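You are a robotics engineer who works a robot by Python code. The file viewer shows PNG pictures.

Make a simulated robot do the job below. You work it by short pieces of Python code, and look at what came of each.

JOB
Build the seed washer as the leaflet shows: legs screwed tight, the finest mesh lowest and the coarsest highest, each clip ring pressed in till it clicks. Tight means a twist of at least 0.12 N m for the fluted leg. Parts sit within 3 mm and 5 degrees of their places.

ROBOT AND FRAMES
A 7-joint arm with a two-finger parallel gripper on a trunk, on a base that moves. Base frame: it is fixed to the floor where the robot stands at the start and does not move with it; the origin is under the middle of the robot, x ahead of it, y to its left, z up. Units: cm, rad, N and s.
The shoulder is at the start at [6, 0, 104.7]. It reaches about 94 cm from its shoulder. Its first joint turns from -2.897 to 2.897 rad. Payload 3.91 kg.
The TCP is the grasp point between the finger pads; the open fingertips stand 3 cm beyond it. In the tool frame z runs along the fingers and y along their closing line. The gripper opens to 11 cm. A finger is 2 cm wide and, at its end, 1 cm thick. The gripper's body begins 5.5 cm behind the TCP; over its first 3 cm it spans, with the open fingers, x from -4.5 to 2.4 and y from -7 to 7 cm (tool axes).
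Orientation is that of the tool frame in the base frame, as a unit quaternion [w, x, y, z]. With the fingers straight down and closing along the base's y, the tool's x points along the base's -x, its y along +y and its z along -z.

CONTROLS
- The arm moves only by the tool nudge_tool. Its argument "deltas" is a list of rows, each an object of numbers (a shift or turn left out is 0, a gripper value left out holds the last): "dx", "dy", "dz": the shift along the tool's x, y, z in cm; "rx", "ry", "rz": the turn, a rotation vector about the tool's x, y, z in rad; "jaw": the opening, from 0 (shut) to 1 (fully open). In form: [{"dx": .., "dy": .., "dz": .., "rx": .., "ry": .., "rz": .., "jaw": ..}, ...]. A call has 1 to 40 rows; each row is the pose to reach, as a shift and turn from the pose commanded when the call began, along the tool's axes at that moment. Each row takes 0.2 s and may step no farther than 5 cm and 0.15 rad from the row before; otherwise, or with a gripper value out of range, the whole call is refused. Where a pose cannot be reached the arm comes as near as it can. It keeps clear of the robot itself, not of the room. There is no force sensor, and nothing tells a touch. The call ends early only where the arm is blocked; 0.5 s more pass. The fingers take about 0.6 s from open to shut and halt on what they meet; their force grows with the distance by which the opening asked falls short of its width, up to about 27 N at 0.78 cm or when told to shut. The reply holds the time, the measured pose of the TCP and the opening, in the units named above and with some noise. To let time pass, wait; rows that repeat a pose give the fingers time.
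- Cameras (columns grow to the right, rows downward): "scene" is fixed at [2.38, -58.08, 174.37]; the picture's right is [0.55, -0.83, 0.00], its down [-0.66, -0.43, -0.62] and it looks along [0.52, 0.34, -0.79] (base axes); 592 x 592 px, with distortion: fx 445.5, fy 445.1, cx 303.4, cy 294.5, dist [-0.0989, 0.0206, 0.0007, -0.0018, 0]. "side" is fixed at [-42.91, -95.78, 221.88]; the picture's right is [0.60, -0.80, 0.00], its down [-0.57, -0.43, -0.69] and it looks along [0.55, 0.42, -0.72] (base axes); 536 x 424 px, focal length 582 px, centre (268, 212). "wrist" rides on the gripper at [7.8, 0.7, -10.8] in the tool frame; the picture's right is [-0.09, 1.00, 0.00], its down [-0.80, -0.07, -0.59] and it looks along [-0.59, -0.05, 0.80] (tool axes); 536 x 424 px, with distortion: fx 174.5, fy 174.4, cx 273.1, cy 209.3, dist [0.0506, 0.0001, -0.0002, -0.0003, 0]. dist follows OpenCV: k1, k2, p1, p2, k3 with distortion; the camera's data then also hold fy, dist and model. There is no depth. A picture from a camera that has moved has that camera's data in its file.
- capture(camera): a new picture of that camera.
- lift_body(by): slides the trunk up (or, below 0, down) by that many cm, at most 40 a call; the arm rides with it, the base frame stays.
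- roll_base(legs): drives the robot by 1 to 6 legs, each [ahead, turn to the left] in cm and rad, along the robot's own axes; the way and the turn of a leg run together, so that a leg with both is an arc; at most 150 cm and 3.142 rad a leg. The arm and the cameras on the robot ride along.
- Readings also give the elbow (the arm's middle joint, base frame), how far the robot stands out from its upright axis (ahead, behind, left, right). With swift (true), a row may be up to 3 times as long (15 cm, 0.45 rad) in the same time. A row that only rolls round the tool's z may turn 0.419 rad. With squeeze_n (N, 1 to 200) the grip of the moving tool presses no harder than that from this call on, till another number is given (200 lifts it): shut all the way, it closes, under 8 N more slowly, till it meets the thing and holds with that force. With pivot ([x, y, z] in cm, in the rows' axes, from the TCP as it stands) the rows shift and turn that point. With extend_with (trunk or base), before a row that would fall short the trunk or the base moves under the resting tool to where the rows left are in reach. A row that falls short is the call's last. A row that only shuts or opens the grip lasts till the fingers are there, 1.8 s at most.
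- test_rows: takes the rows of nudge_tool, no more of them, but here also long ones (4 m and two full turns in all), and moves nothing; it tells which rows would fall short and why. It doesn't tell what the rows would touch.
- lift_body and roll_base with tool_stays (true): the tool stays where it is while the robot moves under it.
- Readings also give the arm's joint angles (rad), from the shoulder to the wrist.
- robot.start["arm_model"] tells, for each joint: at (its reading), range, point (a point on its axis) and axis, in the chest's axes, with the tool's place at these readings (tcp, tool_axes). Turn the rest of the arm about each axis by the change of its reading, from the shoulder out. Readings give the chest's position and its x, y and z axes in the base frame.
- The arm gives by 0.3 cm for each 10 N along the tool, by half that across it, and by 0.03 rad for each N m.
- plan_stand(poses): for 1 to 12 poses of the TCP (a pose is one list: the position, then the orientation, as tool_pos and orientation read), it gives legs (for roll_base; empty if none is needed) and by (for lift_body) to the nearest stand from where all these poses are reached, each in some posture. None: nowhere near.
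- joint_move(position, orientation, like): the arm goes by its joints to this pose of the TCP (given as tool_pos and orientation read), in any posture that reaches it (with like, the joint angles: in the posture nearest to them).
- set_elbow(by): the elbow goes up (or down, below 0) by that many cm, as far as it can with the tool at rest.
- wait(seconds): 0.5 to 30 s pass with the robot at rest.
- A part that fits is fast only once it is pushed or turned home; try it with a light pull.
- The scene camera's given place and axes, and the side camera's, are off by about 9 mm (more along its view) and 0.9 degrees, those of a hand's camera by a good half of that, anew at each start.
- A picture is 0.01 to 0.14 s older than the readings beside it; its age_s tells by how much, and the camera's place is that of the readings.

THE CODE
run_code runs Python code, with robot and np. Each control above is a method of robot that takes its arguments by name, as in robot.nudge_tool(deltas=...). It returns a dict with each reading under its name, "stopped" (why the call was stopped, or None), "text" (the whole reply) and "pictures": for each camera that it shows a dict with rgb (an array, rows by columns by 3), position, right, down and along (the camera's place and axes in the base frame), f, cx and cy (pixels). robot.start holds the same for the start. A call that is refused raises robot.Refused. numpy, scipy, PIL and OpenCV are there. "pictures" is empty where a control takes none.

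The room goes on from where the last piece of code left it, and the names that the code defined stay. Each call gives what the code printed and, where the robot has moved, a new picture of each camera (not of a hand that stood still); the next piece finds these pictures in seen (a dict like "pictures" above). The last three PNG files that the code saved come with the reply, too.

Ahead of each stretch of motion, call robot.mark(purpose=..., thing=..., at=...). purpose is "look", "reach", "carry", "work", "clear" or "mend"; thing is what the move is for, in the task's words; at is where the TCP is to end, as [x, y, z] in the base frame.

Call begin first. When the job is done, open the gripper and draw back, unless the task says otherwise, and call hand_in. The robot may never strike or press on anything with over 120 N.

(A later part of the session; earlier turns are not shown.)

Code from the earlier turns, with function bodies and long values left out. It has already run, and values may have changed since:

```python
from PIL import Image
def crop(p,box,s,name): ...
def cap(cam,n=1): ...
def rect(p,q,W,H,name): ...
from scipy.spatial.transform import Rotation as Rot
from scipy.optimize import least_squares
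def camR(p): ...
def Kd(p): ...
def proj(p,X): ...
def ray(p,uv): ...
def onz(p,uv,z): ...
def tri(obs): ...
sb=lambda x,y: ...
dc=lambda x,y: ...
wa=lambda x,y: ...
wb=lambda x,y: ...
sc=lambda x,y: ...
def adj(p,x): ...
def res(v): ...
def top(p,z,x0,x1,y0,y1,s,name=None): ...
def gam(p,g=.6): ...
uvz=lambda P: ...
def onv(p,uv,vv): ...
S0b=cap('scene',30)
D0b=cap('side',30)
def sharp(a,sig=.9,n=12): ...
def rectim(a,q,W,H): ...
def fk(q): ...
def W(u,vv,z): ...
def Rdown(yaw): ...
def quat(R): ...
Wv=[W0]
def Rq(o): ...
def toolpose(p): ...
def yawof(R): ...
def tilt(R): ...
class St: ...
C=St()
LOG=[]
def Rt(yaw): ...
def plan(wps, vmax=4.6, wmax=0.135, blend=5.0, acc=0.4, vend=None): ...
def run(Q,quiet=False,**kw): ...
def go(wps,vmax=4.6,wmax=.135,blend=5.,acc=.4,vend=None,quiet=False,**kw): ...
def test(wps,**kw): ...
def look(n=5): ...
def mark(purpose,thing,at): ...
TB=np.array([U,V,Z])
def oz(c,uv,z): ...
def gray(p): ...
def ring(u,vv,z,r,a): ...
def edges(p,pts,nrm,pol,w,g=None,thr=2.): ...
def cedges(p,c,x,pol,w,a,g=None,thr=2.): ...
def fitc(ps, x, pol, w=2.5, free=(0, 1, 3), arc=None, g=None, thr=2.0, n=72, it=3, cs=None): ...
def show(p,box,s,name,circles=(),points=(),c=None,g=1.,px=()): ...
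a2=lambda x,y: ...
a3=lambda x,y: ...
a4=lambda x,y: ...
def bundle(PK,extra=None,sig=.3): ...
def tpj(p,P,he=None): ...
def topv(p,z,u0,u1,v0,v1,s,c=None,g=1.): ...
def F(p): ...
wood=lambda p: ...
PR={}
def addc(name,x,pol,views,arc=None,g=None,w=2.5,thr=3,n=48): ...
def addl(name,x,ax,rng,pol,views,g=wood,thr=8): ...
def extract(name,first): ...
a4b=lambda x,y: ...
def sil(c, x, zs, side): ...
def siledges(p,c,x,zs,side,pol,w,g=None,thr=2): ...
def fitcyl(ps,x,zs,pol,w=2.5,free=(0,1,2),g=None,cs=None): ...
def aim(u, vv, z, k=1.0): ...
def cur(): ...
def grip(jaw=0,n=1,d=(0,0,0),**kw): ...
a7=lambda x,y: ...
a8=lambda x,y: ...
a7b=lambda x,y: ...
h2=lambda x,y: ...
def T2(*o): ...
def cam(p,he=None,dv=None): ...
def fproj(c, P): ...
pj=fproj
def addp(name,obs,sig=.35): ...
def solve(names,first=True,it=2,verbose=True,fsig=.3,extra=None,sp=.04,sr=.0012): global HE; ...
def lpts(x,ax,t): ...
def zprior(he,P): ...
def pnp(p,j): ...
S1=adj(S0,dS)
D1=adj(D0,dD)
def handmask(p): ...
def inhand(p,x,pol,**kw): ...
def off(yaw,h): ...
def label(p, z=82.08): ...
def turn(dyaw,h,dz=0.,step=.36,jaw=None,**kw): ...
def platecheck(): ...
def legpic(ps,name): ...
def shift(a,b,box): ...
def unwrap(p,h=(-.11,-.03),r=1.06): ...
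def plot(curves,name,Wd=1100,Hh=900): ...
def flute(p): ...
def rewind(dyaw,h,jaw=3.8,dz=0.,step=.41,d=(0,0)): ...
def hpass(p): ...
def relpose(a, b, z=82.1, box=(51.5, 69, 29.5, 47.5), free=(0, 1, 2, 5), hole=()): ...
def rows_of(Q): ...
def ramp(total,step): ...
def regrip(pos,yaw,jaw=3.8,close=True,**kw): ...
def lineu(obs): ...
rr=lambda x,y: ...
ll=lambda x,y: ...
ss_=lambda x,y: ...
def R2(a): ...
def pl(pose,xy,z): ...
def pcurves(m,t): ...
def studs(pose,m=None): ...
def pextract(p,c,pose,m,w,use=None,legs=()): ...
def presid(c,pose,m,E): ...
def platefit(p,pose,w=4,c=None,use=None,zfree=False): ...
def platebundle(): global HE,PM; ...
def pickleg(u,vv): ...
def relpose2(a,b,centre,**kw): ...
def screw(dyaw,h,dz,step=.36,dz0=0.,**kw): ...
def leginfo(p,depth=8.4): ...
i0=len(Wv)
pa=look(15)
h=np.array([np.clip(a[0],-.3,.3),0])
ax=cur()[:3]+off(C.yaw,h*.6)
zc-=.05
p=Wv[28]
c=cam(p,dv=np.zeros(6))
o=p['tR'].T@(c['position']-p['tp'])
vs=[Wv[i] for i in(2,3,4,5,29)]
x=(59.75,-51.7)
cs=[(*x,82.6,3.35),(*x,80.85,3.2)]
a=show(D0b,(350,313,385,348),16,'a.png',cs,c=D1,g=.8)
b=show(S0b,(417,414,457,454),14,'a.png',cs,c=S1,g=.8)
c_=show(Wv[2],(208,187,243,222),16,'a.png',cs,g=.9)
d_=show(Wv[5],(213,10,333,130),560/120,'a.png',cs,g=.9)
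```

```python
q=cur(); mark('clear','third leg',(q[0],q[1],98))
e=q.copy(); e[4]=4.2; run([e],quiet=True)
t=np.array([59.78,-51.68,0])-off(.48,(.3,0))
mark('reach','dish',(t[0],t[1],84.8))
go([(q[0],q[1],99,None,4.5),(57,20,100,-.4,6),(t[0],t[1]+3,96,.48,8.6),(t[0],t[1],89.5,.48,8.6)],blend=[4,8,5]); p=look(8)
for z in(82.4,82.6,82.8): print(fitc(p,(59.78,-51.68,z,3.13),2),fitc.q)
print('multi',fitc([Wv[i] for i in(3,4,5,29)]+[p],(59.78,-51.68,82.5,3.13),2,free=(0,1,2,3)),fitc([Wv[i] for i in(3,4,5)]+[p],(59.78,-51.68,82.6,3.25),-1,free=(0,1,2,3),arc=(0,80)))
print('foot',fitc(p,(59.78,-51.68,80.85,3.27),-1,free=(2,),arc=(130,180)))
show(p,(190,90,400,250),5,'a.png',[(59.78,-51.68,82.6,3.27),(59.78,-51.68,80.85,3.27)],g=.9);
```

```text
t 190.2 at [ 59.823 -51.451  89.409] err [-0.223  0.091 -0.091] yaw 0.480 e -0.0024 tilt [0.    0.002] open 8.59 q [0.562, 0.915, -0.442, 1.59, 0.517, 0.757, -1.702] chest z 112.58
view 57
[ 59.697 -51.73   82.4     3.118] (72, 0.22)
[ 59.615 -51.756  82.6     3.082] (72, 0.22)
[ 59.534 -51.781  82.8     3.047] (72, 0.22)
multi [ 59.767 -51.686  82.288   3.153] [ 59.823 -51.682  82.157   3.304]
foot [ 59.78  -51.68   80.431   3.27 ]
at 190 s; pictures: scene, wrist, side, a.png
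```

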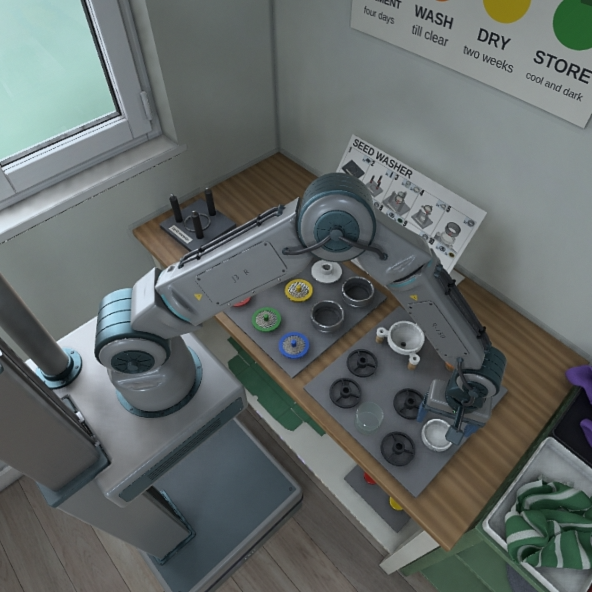

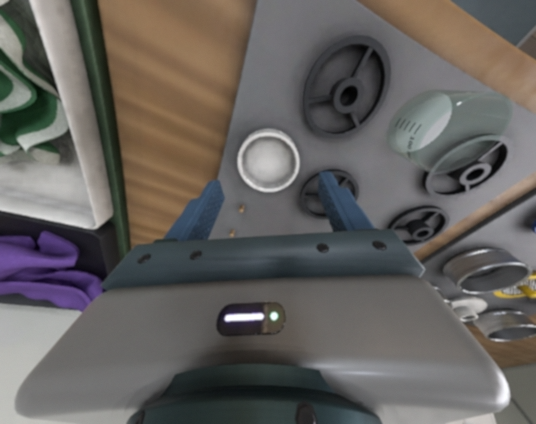

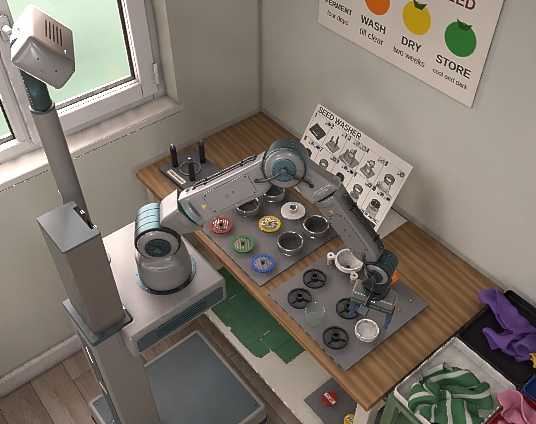

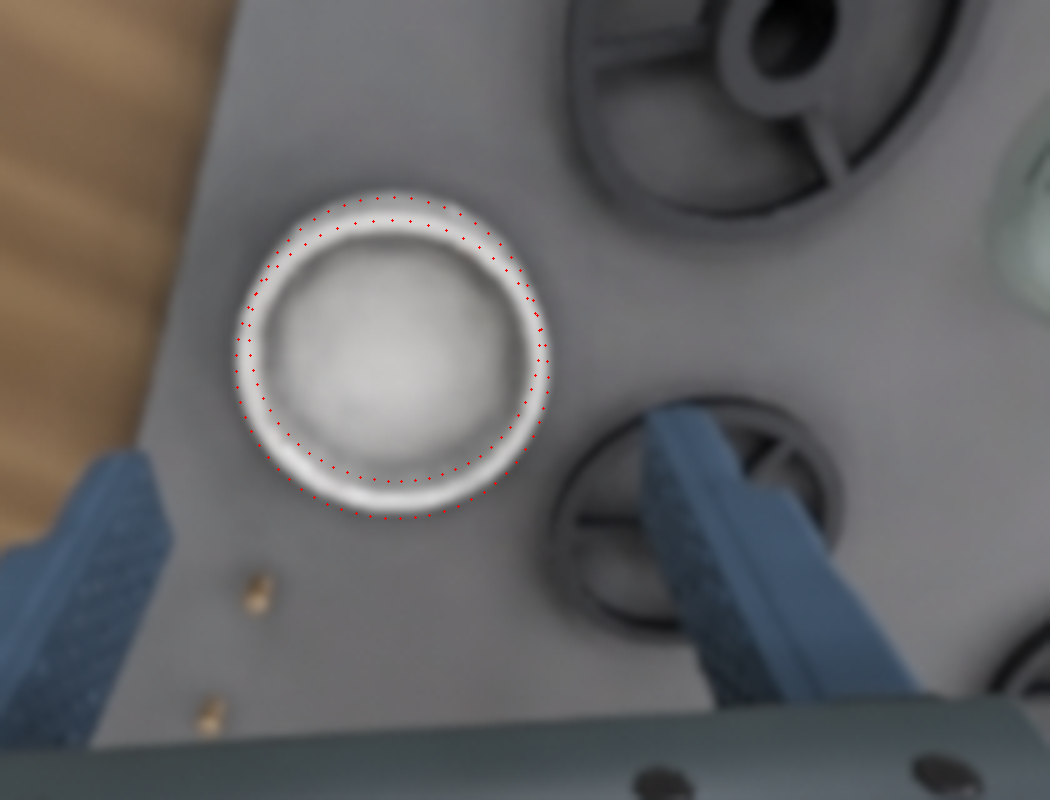

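```python
def pick(xy,z,yaw,jaw,sq,h=(0,0),vmax=2.5,ze=None):
    t=np.r_[xy[0],xy[1],z]-off(yaw,h)-C.err
    if ze is not None: t[2]=z-ze
    q=cur(); Q=list(plan([(t[0],t[1],t[2]+.55*(q[2]-t[2]),yaw,jaw),(*t,yaw,jaw)],blend=1.2,vmax=vmax)); e=Q[-1].copy(); e[4]=0
    run(Q+[e],squeeze_n=sq); return look(8)
p=pick((59.74,-51.71),84.35,.48,7.8,14,h=(.3,0))
print(inhand(p,(0,0,C.m[2]-82.25,3.14),2,w=4))
pose=np.array([59.43,36.16,.066])
show(p,(190,120,370,250),5,'a.png',g=.9);
```

```text
t 192.4 at [ 60.326 -51.497  84.274] err [ 0.097  0.166 -0.167] yaw 0.480 e -0.0035 tilt [0.001 0.002] open 5.66 q [0.581, 1.018, -0.412, 1.552, 0.562, 0.695, -1.726] chest z 112.7
view 58
(array([-0.794,  0.143,  2.026,  2.88 ]), (18, 0.29))
at 192 s; pictures: scene, wrist, side, a.png
```

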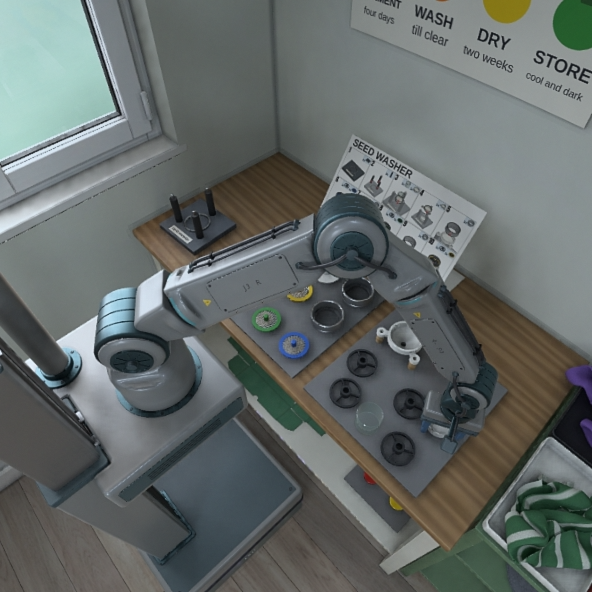

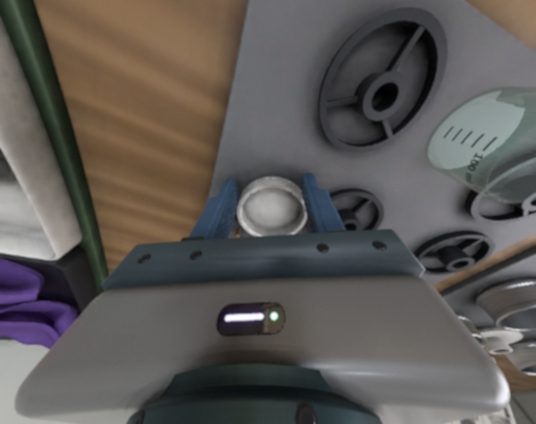

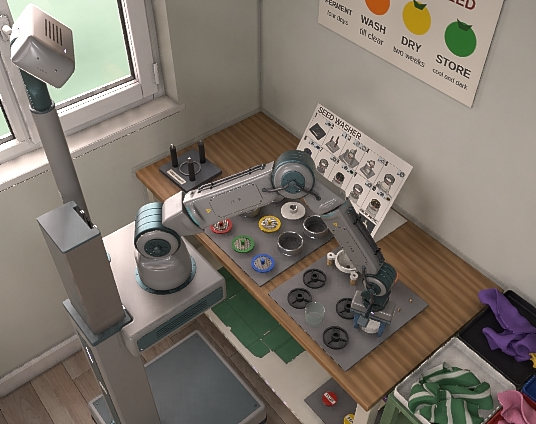

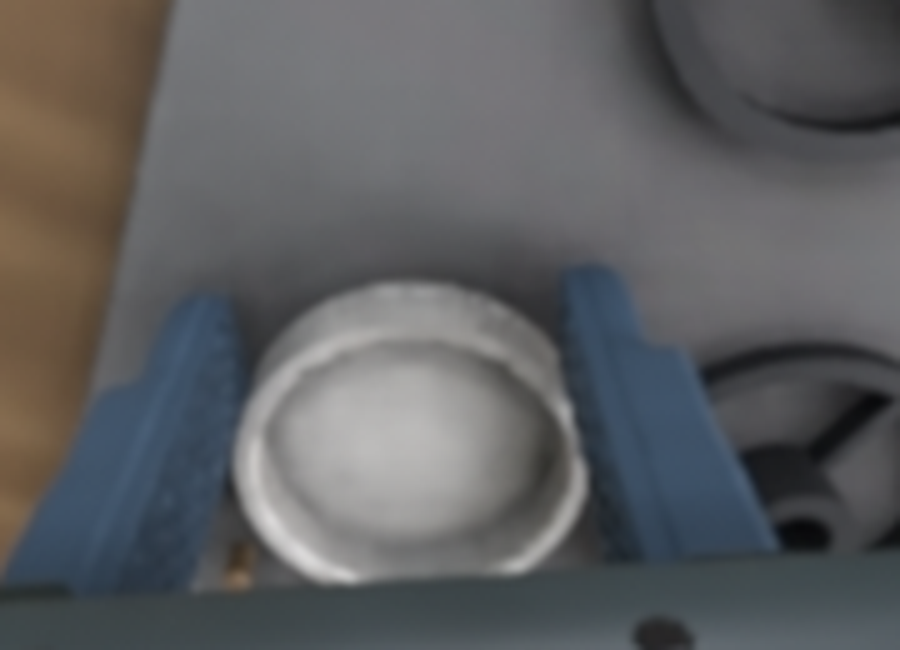

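```python
print(C.r['text'])
p=cap('wrist',10); s=cap('scene',8); d=cap('side',8); print(p['r']['text'],uvz(p['position']),uvz(Wv[58]['position']))
cs=[(59.75,-51.7,82.25,3.3),(59.75,-51.7,80.45,3.3)]
a=show(d,(345,300,395,350),12,'a.png',cs,c=D1,g=.8); b=show(s,(412,400,472,460),10,'a.png',cs,c=S1,g=.8)
Image.fromarray(np.hstack([a,b])).save('a.png')
show(p,(190,120,370,250),6,'b.png',cs,[(67.1,-52.7,80.45)],g=.9);
```

```text
t: 192.4
tool_pos: [46.6, -64.13, 84.25]
orientation: [0.0, -0.12, 0.993, 0.001]
opening: 5.66
joint angles: [0.581, 1.018, -0.412, 1.552, 0.562, 0.695, -1.726]
elbow: [42.33, -39.92, 129.63]
joints allow a turn about the tool's z of: [5.061, -2.443]
trunk travel left (down, up): [-57.2, 3.8]
robot x, y, heading: [14.46, -12.7, -0.228]
stands out: [48.3, 25.3, 25.8, 49.1]
chest position: [13.94, -12.69, 112.7]
chest axes: [[0.9747, -0.2236, -0.0001], [0.2236, 0.9747, 0.0001], [0.0, -0.0001, 1.0]]
taken [ 53.049 -54.449  95.04 ] [ 53.049 -54.449  95.04 ]
at 192 s; pictures: a.png, b.png
```

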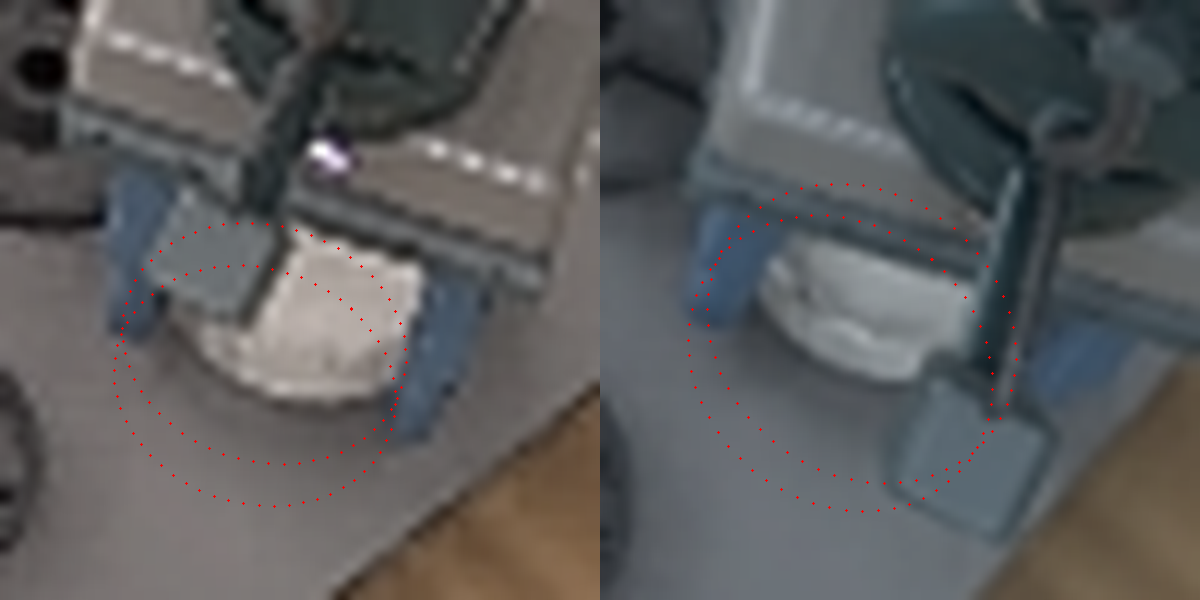

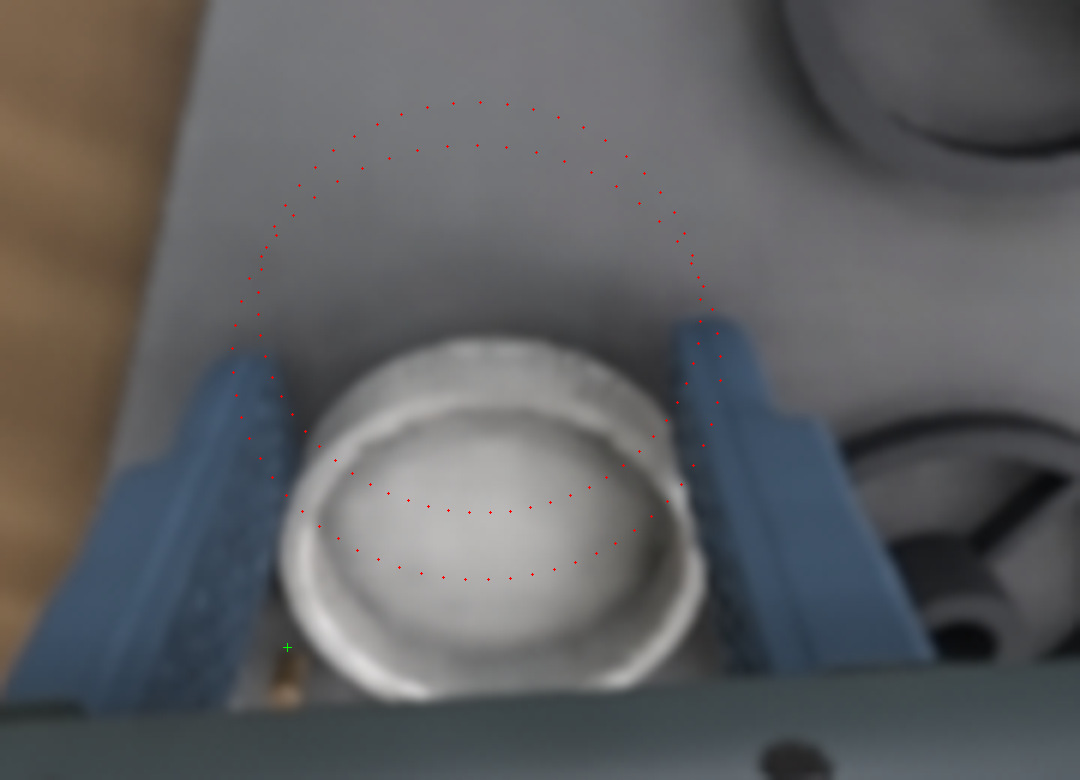

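```python
p=Wv[58]; c=cam(p)
x0=oz(c,(272,207),82.25)[0]; print(x0)
x=fitc(p,(x0[0],x0[1],82.25,3.14),2,w=5); x=fitc(p,x,2,w=2); print(x,fitc.q)
print('foot',fitc(p,(x[0],x[1],80.45,3.3),-1,free=(2,),arc=(130,180)),fitc.q)
print('clip3 hole',fitc(p,(61.2,-43,82.4,.65),1,w=4,arc=(70,180)),'clip4',fitc(p,(51.65,-47.7,82.4,.65),1,w=4))
show(p,(190,120,420,260),5,'a.png',[x,(x[0],x[1],80.45,3.3),(61.2,-43,80.95,3.55),(61.2,-43,82.4,1.1)],g=.8); xd=x
```

```text
[ 61.731 -50.637  82.25 ]
[ 61.652 -50.669  82.25    2.872] (42, 0.15)
Traceback (most recent call last):
  File "code74", line 4, in <module>
    print('foot',fitc(p,(x[0],x[1],80.45,3.3),-1,free=(2,),arc=(130,180)),fitc.q)
                 ~~~~^^^^^^^^^^^^^^^^^^^^^^^^^^^^^^^^^^^^^^^^^^^^^^^^^^^^
  File "code17", line 52, in fitc
    s=least_squares(f,x[free],loss='cauchy',f_scale=.3); x[free]=s.x
  File "code17", line 51, in f
    return np.concatenate([np.sum((pj(c,ring(*xx,a))-e)*N,1) for c,(a,e,N) in zip(cs,E) if len(a)])
           ~~~~~~~~~~~~~~^^^^^^^^^^^^^^^^^^^^^^^^^^^^^^^^^^^^^^^^^^^^^^^^^^^^^^^^^^^^^^^^^^^^^^^^^^
ValueError: need at least one array to concatenate
at 192 s; pictures: none, as the robot has not moved
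```

```python
def ring3(x,r,a,dz=0):
    R=Rot.from_rotvec([x[3],x[4],0]).as_matrix(); return x[:3]+np.c_[r*np.cos(a),r*np.sin(a),np.full(len(a),dz)]@R.T
def fit3(p,x,r,pol,w=2,c=None):
    c=c or cam(p); x=np.array(x,float)
    for k in range(4):
        a=np.linspace(0,2*np.pi,90,endpoint=False); P_=pj(c,ring3(x,r,a)); T=pj(c,ring3(x,r,a+.01))-P_; N=np.c_[T[:,1],-T[:,0]]; N/=np.linalg.norm(N,axis=1)[:,None]
        N*=np.sign(np.sum(N*(P_-pj(c,x[:3])),1))[:,None]; e,ok=edges(p,P_,N,pol,w); a,e,N=a[ok],e[ok],N[ok]
        s=least_squares(lambda y:np.sum((pj(c,ring3(y,r,a))-e)*N,1),x,loss='cauchy',f_scale=.3); x=s.x
    fit3.q=(len(a),round(float(np.median(abs(s.fun))),2)); return x
o=uvz(c['position']); X_=o+(xd[:3]-o)*3.14/xd[3]
x=fit3(p,np.r_[X_,0,0],3.14,2); print(x,fit3.q,'tool frame',p['tR'].T@(x[:3]@TB-p['tp']))
a=np.linspace(0,6.28,50)
show(p,(190,120,420,260),5,'a.png',[(61.2,-43,80.95,3.55),(61.2,-43,82.4,1.1)],list(ring3(x,3.14,a))+list(ring3(x,3.3,a[::2],-1.8)),g=.8)
print('clip4',fitc(p,(51.65,-47.7,82.4,.65),1,w=4), 'before',fitc(Wv[57],(51.65,-47.7,82.4,.65),1,w=4))
```

```text
Traceback (most recent call last):
  File "code75", line 10, in <module>
    o=uvz(c['position']); X_=o+(xd[:3]-o)*3.14/xd[3]
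                                ^^
NameError: name 'xd' is not defined
at 192 s; pictures: none, as the robot has not moved
```

```python
xd=np.array([61.652,-50.669,82.25,2.872])
o=uvz(c['position']); X_=o+(xd[:3]-o)*3.14/xd[3]
x=fit3(p,np.r_[X_,0,0],3.14,2); print(x,fit3.q,'tool frame',p['tR'].T@(x[:3]@TB-p['tp']))
a=np.linspace(0,6.28,50)
show(p,(190,120,420,260),5,'a.png',[(61.2,-43,80.95,3.55),(61.2,-43,82.4,1.1)],list(ring3(x,3.14,a))+list(ring3(x,3.3,a[::2],-1.8)),g=.8)
print('clip4',fitc(p,(51.65,-47.7,82.4,.65),1,w=4), 'before',fitc(Wv[57],(51.65,-47.7,82.4,.65),1,w=4))
```

```text
[ 62.524 -50.344  80.955  -0.005  -0.015] (58, 0.22) tool frame [-2.475  0.012  3.324]
clip4 [ 51.686 -47.57   82.4     0.688] before [ 51.582 -47.694  82.4     0.687]
at 192 s; pictures: a.png
```

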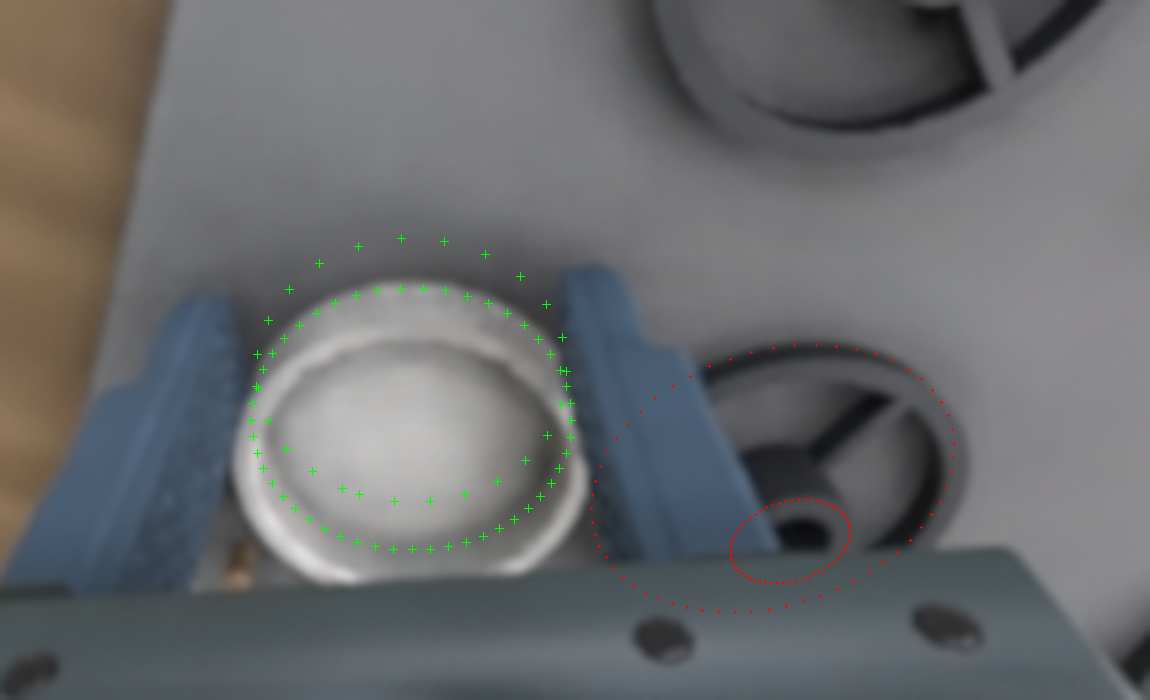

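```python
x=fit3(p,np.r_[62.55,-50.35,82.25,0,0],3.14,2); print(x,fit3.q,'tool frame',p['tR'].T@(x[:3]@TB-p['tp']))
xd=fitc(p,(62.55,-50.35,82.25,3.14),2); print(xd,fitc.q,'foot',fitc(p,(xd[0],xd[1],80.45,3.3),-1,free=(2,),arc=(130,180)))
show(p,(190,120,420,260),5,'a.png',[xd,(xd[0],xd[1],80.45,3.3),(61.2,-43,82.4,1.1)],g=.8);
```

```text
[ 62.651 -50.344  82.312   0.017   0.019] (51, 0.17) tool frame [-2.59  -0.045  1.967]
[ 62.685 -50.297  82.25    3.149] (40, 0.2) foot [ 62.685 -50.297  80.711   3.3  ]
at 192 s; pictures: a.png
```

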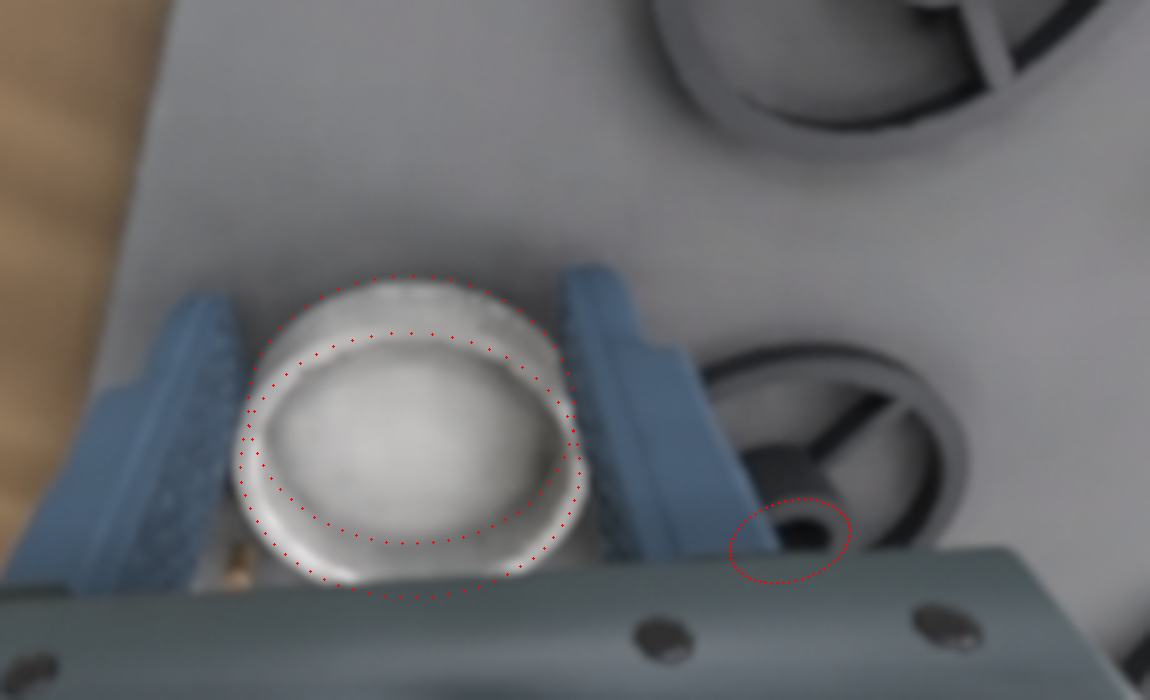

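```python
mark('mend','dish',(62.9,-50.2,84.35))
q=cur(); e=q.copy(); e[4]=7.9; e[2]+=.08; t=e.copy(); t[:3]+=off(.48,(-2.8,0))
Q=[e]+[e+(t-e)*f for f in(.25,.65,1)]; run(Q); p=look(6)
print(inhand(p,(*off(.48,(.2,0))[:2],C.m[2]-82.28,3.14),2,w=3))
show(p,(190,120,420,260),4,'a.png',g=.8);
```

```text
t 193.8 at [ 62.756 -50.216  84.369] err [ 0.043  0.153 -0.151] yaw 0.480 e -0.0024 tilt [-0.  0.] open 7.85 q [0.536, 1.03, -0.414, 1.52, 0.555, 0.712, -1.665] chest z 112.7
view 59
(array([ 0.201, -0.026,  2.089,  3.108]), (70, 0.39))
at 194 s; pictures: scene, wrist, side, a.png
```

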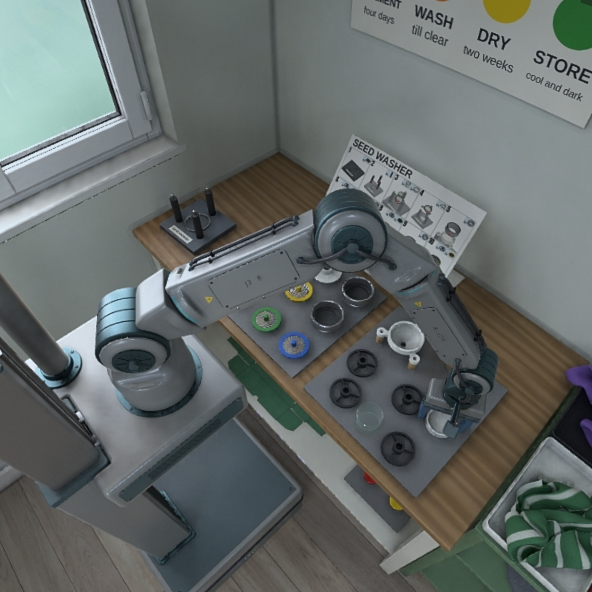

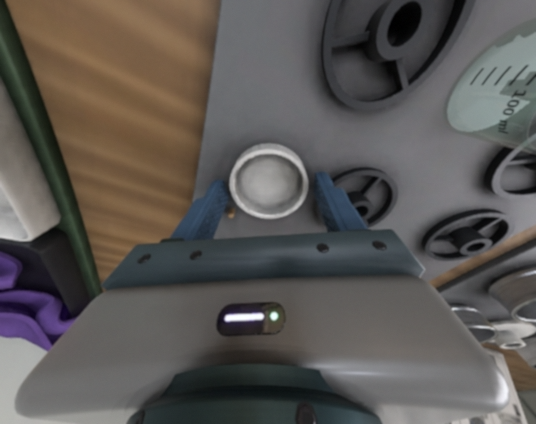

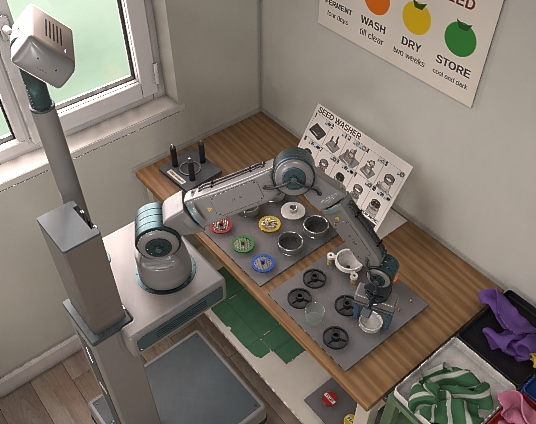

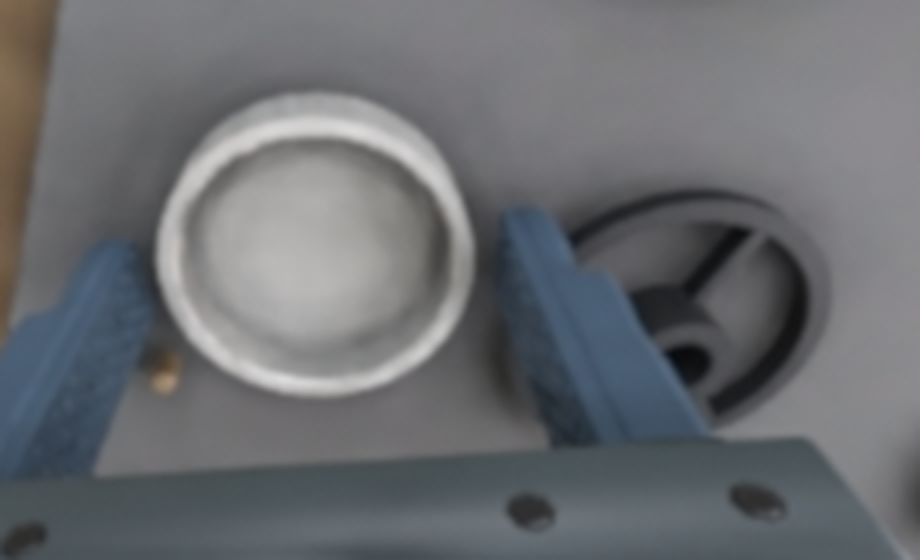

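```python
grip(0,squeeze_n=14); p=look(8)
print(inhand(p,(*off(.48,(.2,0))[:2],C.m[2]-82.28,3.14),2,w=3))
show(p,(190,120,420,260),4,'a.png',g=.8);
```

```text
t 194.8 at [ 62.754 -50.242  84.362] err [ 0.041  0.128 -0.159] yaw 0.480 e -0.0027 tilt [-0.     0.001] open 6.48 q [0.538, 1.031, -0.414, 1.518, 0.555, 0.714, -1.665] chest z 112.7
view 60
(array([0.193, 0.016, 2.081, 3.083]), (67, 0.39))
at 195 s; pictures: scene, wrist, side, a.png
```

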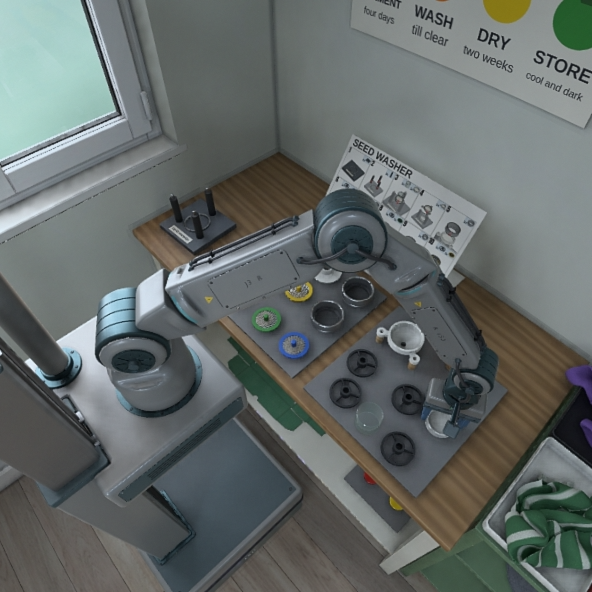

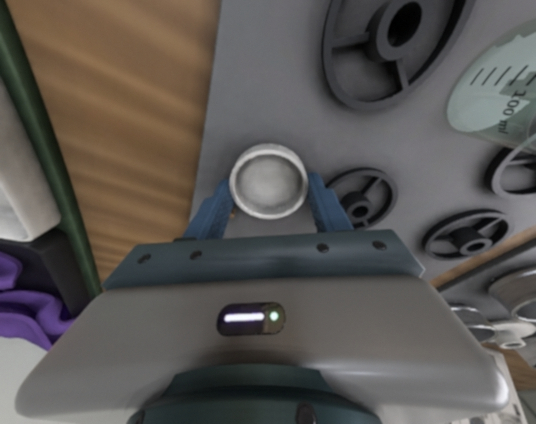

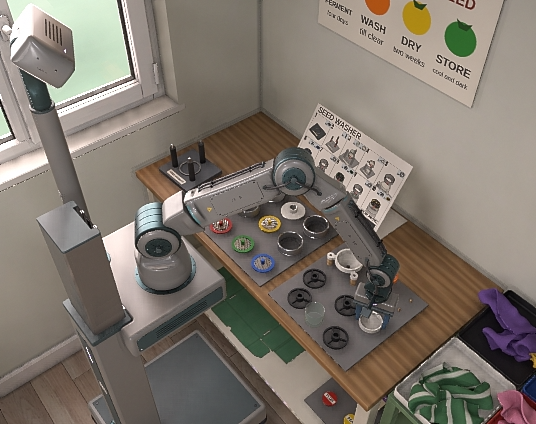

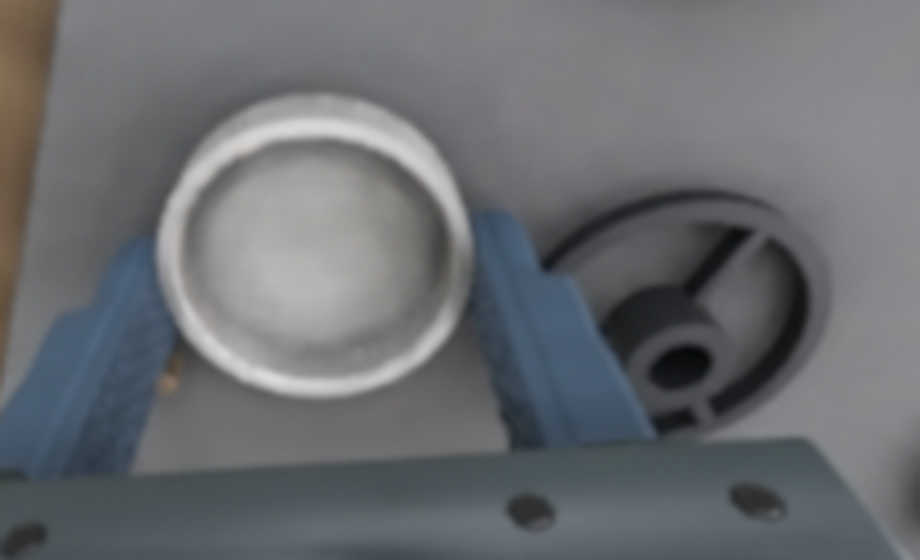

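```python
pose=np.array([59.43,36.16,.066]); t=np.r_[pose[:2],0]-off(.066,(.2,0))-[.1,.15,0]
mark('carry','dish',(t[0],t[1],85.6)); q=cur()
go([(q[0],q[1],95),(t[0],10,99,.15),(t[0],t[1],99,.066),(t[0],t[1],96.3)],blend=[5,10,2]); p=look(10)
print(inhand(p,(*off(.066,(.2,0))[:2],2.08,3.1),2,w=3))
pose=platefit(p,pose); print(pose,platefit.q)
show(p,(170,70,380,240),5,'a.png',[(*pose[:2],82.76,3.7)],g=.7);
```

```text
t 199.9 at [59.575 35.731 96.428] err [ 0.046 -0.292  0.128] yaw 0.066 e -0.0009 tilt [-0.001  0.003] open 6.49 q [-1.246, 0.859, -0.586, 1.515, 0.555, 0.935, 0.429] chest z 112.69
view 61
(array([ 0.215, -0.018,  2.08 ,  3.077]), (61, 0.26))
[59.486 35.684  0.061] (114, 0.13, 0.0)
at 200 s; pictures: scene, wrist, side, a.png
```

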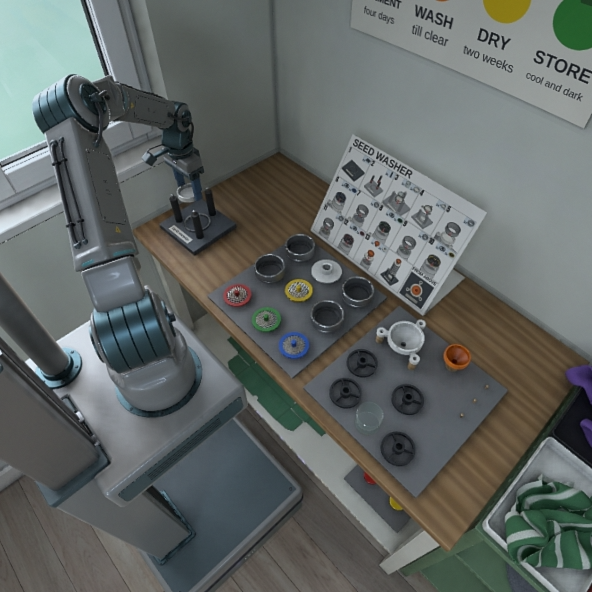

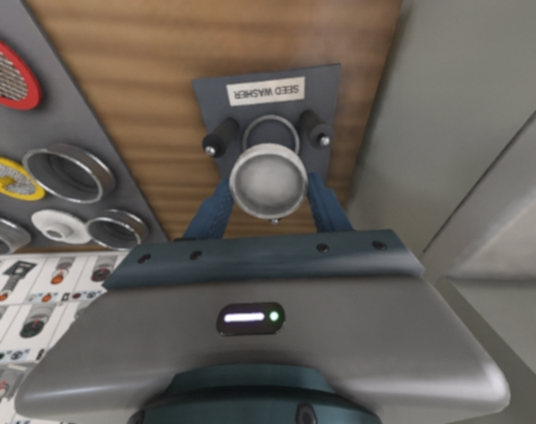

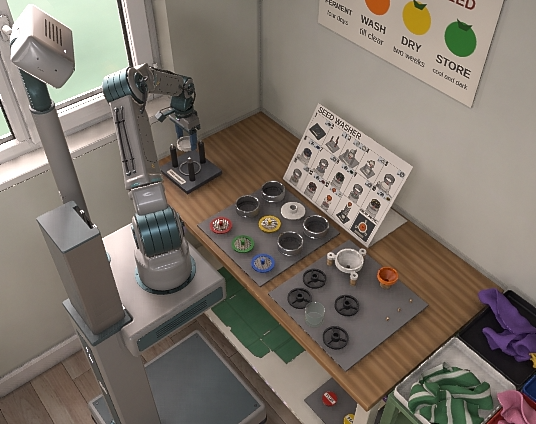

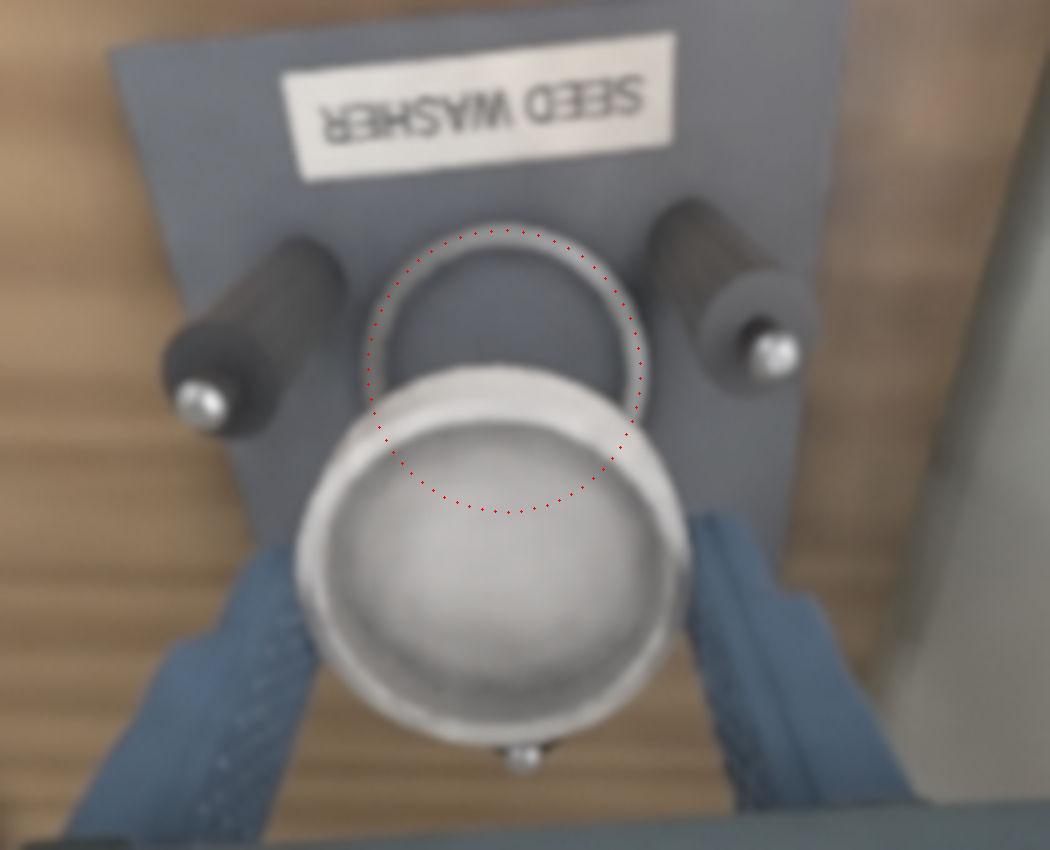

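```python
print([(i,L[0]['t'],list(L[0]['pictures'])) for i,L in list(enumerate(LOG))[-10:]])
s=cap('scene',6)
for i in(-12,-10,-9,-8,-7,-6):
    a=LOG[i][0]['pictures']
    if 'scene' in a: print(LOG[i][0]['t'],shift(a['scene'],s,(190,243,206,256)),shift(a['scene'],s,(228,216,242,230)))
print(C.r['tool_pos'],uvz(np.array(C.r['tool_pos'])),C.m)
p=Wv[61]; c=cam(p); a61=lambda x,y:np.array((170+x/5-.5,70+y/5-.5))
for z in(91.3,91.7,92.1):
    Pn=np.array([oz(c,a61(*q),z)[0] for q in((202,405),(522,756),(775,356))]); print(z,Pn[:,:2].ravel(),Pn.mean(0),np.linalg.norm(Pn-np.roll(Pn,1,0),axis=1))
for k,sx in studs(pose).items():
    if k!=2: print(k,sx,[fitc(p,(sx[0],sx[1],z,1.06),1,free=(0,1),arc=(100,180)) for z in(81.8,82.28)])
for i in(8,28,43,61):
    PR['m1l']['views']=[i]; extract('m1l',True); E=PR['m1l']['E']
    if E: print(i,'mat edge v',oz(cam(Wv[i]),E[0][2],80.45)[[0,len(E[0][2])//2,-1]].round(2).tolist())
```

```text
[(52, 173.3, []), (53, 176.5, []), (54, 180.8, []), (55, 184.0, []), (56, 184.6, []), (57, 190.2, []), (58, 192.4, []), (59, 193.8, []), (60, 194.8, []), (61, 199.9, [])]
[66.31, 21.09, 96.48] [59.608 35.898 96.48 ] [59.575 35.731 96.428]
91.3 [57.082 30.487 65.488 36.037 56.463 40.607] [59.678 35.711 91.3  ] [10.139 10.072 10.116]
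91.7 [56.952 30.635 65.144 36.045 56.348 40.499] [59.481 35.727 91.7  ] [9.882 9.817 9.859]
92.1 [56.821 30.784 64.801 36.053 56.233 40.391] [59.285 35.743 92.1  ] [9.625 9.562 9.603]
1 [56.958 30.62  82.279] [array([57.024, 30.528, 81.8  ,  1.06 ]), array([56.946, 30.622, 82.28 ,  1.06 ])]
3 [56.365 40.405 82.279] [array([56.411, 40.477, 81.8  ,  1.06 ]), array([56.347, 40.412, 82.28 ,  1.06 ])]
8 mat edge v [[52.52, 13.53, 80.45], [63.67, 13.69, 80.45], [74.83, 13.87, 80.45]]
28 mat edge v [[54.97, 13.58, 80.45], [64.5, 13.72, 80.45], [73.25, 13.83, 80.45]]
43 mat edge v [[56.51, 13.69, 80.45], [64.48, 13.83, 80.45], [71.64, 13.95, 80.45]]
61 mat edge v [[47.59, 13.04, 80.45], [62.88, 13.14, 80.45], [77.39, 13.23, 80.45]]
at 200 s; pictures: none, as the robot has not moved
```

```python
PM=np.array([81.8,-7.24,-5.16,4.5,.5,3.79,8.5,5.78,1.12])
pose=platefit(p,pose,zfree=True); print(pose,platefit.q); pose=platefit(p,pose); print(pose,platefit.q)
for dz in(1.9,2.08,2.3): print(inhand(p,(-.2,0,dz,3.28),-1,arc=(0,75),w=2))
print(inhand(p,(-.2,0,3.75,3.28),-1,arc=(115,180),w=2,free=(0,1)))
Hd=np.array([.21,-.02]); want=np.r_[pose[:2],86.7]-off(C.yaw,Hd)-C.m; t=cur()[:3]+want
go([(t[0],t[1],93.5),tuple(t)],vmax=3,blend=1.5); p=look(10)
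pose=platefit(p,pose); h=inhand(p,(-.2,0,2.08,3.1),2,w=3); print(pose,platefit.q,h)
print('left',np.r_[pose[:2],0]-off(C.yaw,h[0][:2])-C.m)
show(p,(150,60,400,240),4.5,'a.png',[(*pose[:2],82.3,3.79)],g=.7);
```

```text
[59.662 35.67   0.06 ] (113, 0.18, 0.01)
[59.663 35.67   0.06 ] (113, 0.18, 0.0)
(array([0.305, 0.008, 1.9  , 3.172]), (24, 0.07))
(array([ 0.201, -0.008,  2.08 ,  3.218]), (24, 0.07))
(array([ 0.073, -0.028,  2.3  ,  3.273]), (24, 0.07))
(array([ 0.191, -0.015,  3.75 ,  3.28 ]), (26, 0.06))
t 201.3 at [59.953 36.062 86.581] err [0.128 0.067 0.009] yaw 0.066 e -0.0003 tilt [-0.001  0.003] open 6.49 q [-1.183, 1.018, -0.49, 1.497, 0.613, 0.78, 0.391] chest z 112.69
view 62
[59.697 35.963  0.063] (110, 0.2, -0.0) (array([ 0.194, -0.011,  2.08 ,  3.104]), (58, 0.19))
left [ -0.064  -0.075 -86.581]
at 201 s; pictures: scene, wrist, side, a.png
```

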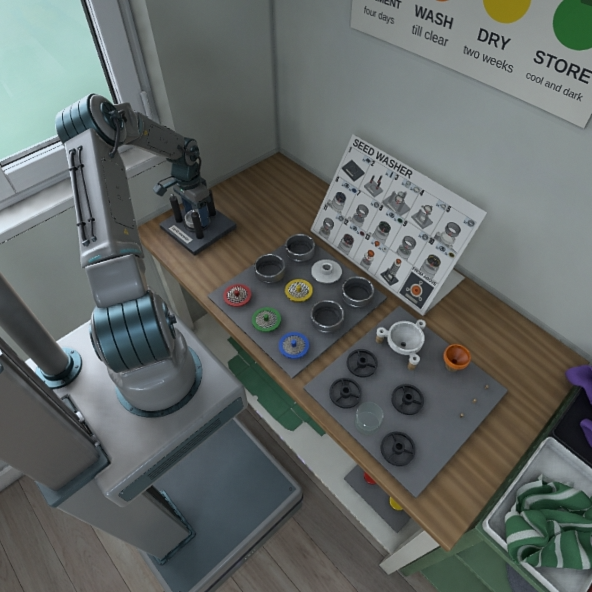

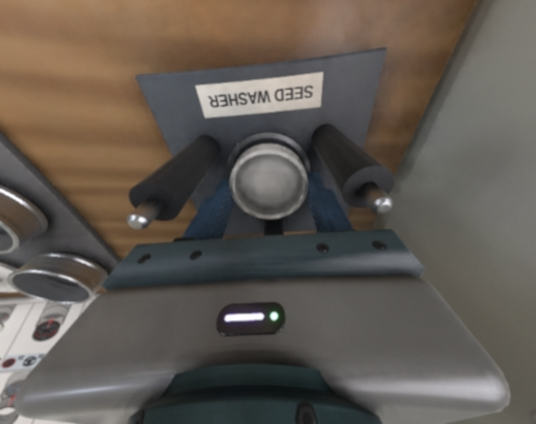

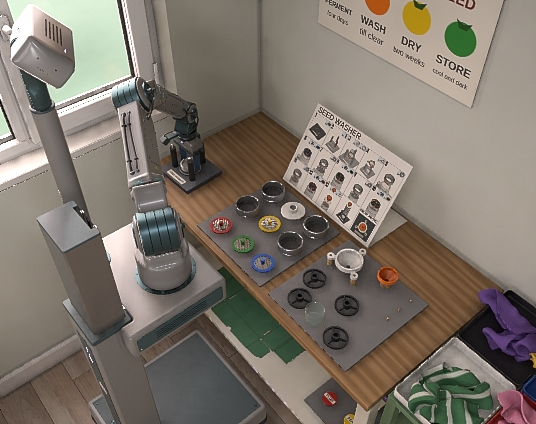

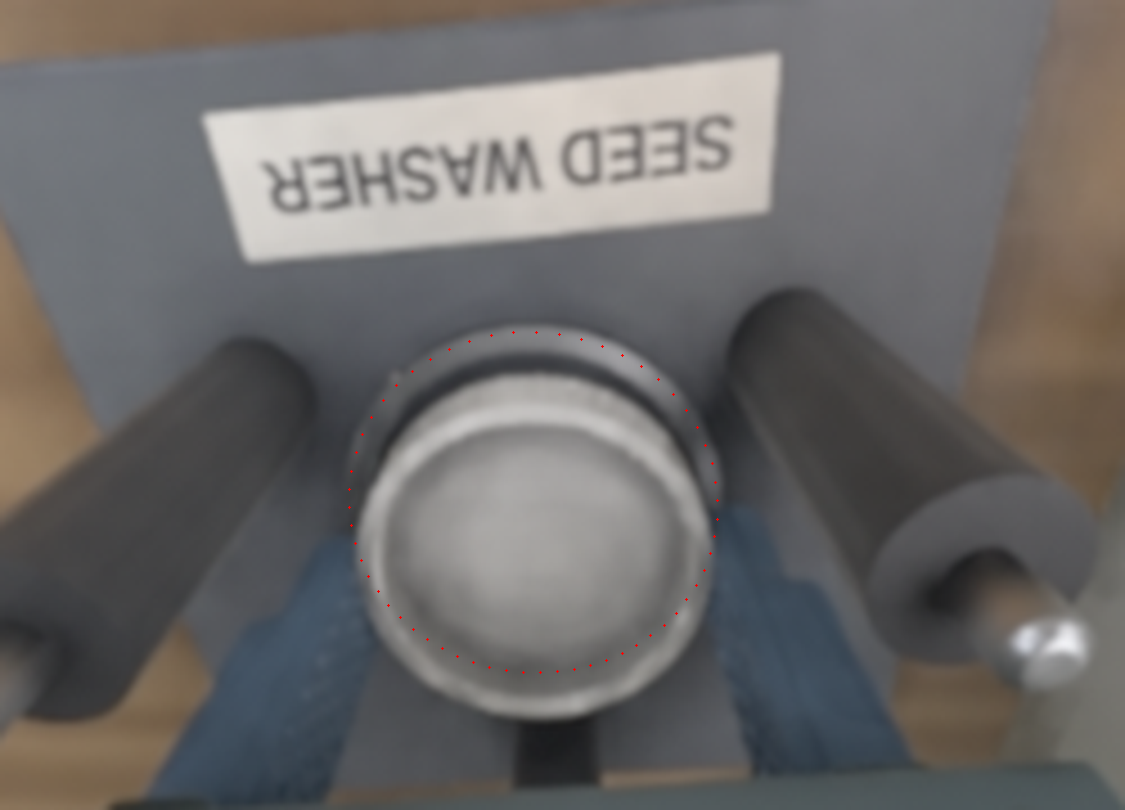

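```python
q=cur(); Q=[np.r_[q[0]-.04,q[1]-.07,q[2]-dz,q[3],0] for dz in(.35,.75,1.0,1.15)]; run(Q); p=look(8)
pose=platefit(p,pose,zfree=True); h=inhand(p,(-.2,0,2.08,3.1),2,w=3); print(pose,platefit.q,h,C.r['tool_pos'][2])
print('rel',relpose2(Wv[62],p,pose))
show(p,(110,60,420,250),3.6,'a.png',g=.7);
```

```text
t 202.2 at [59.889 36.13  85.675] err [0.104 0.205 0.253] yaw 0.066 e 0.0010 tilt [-0.001  0.002] open 6.49 q [-1.178, 1.037, -0.483, 1.491, 0.616, 0.77, 0.391] chest z 112.69
view 63
[59.678 36.071  0.062] (108, 0.16, -0.27) (array([0.194, 0.009, 2.08 , 3.106]), (64, 0.22)) 85.64
rel (array([ 0.004,  0.016, -0.893]), array([0., 0., 0.]), 0.0072)
at 202 s; pictures: scene, wrist, side, a.png
```

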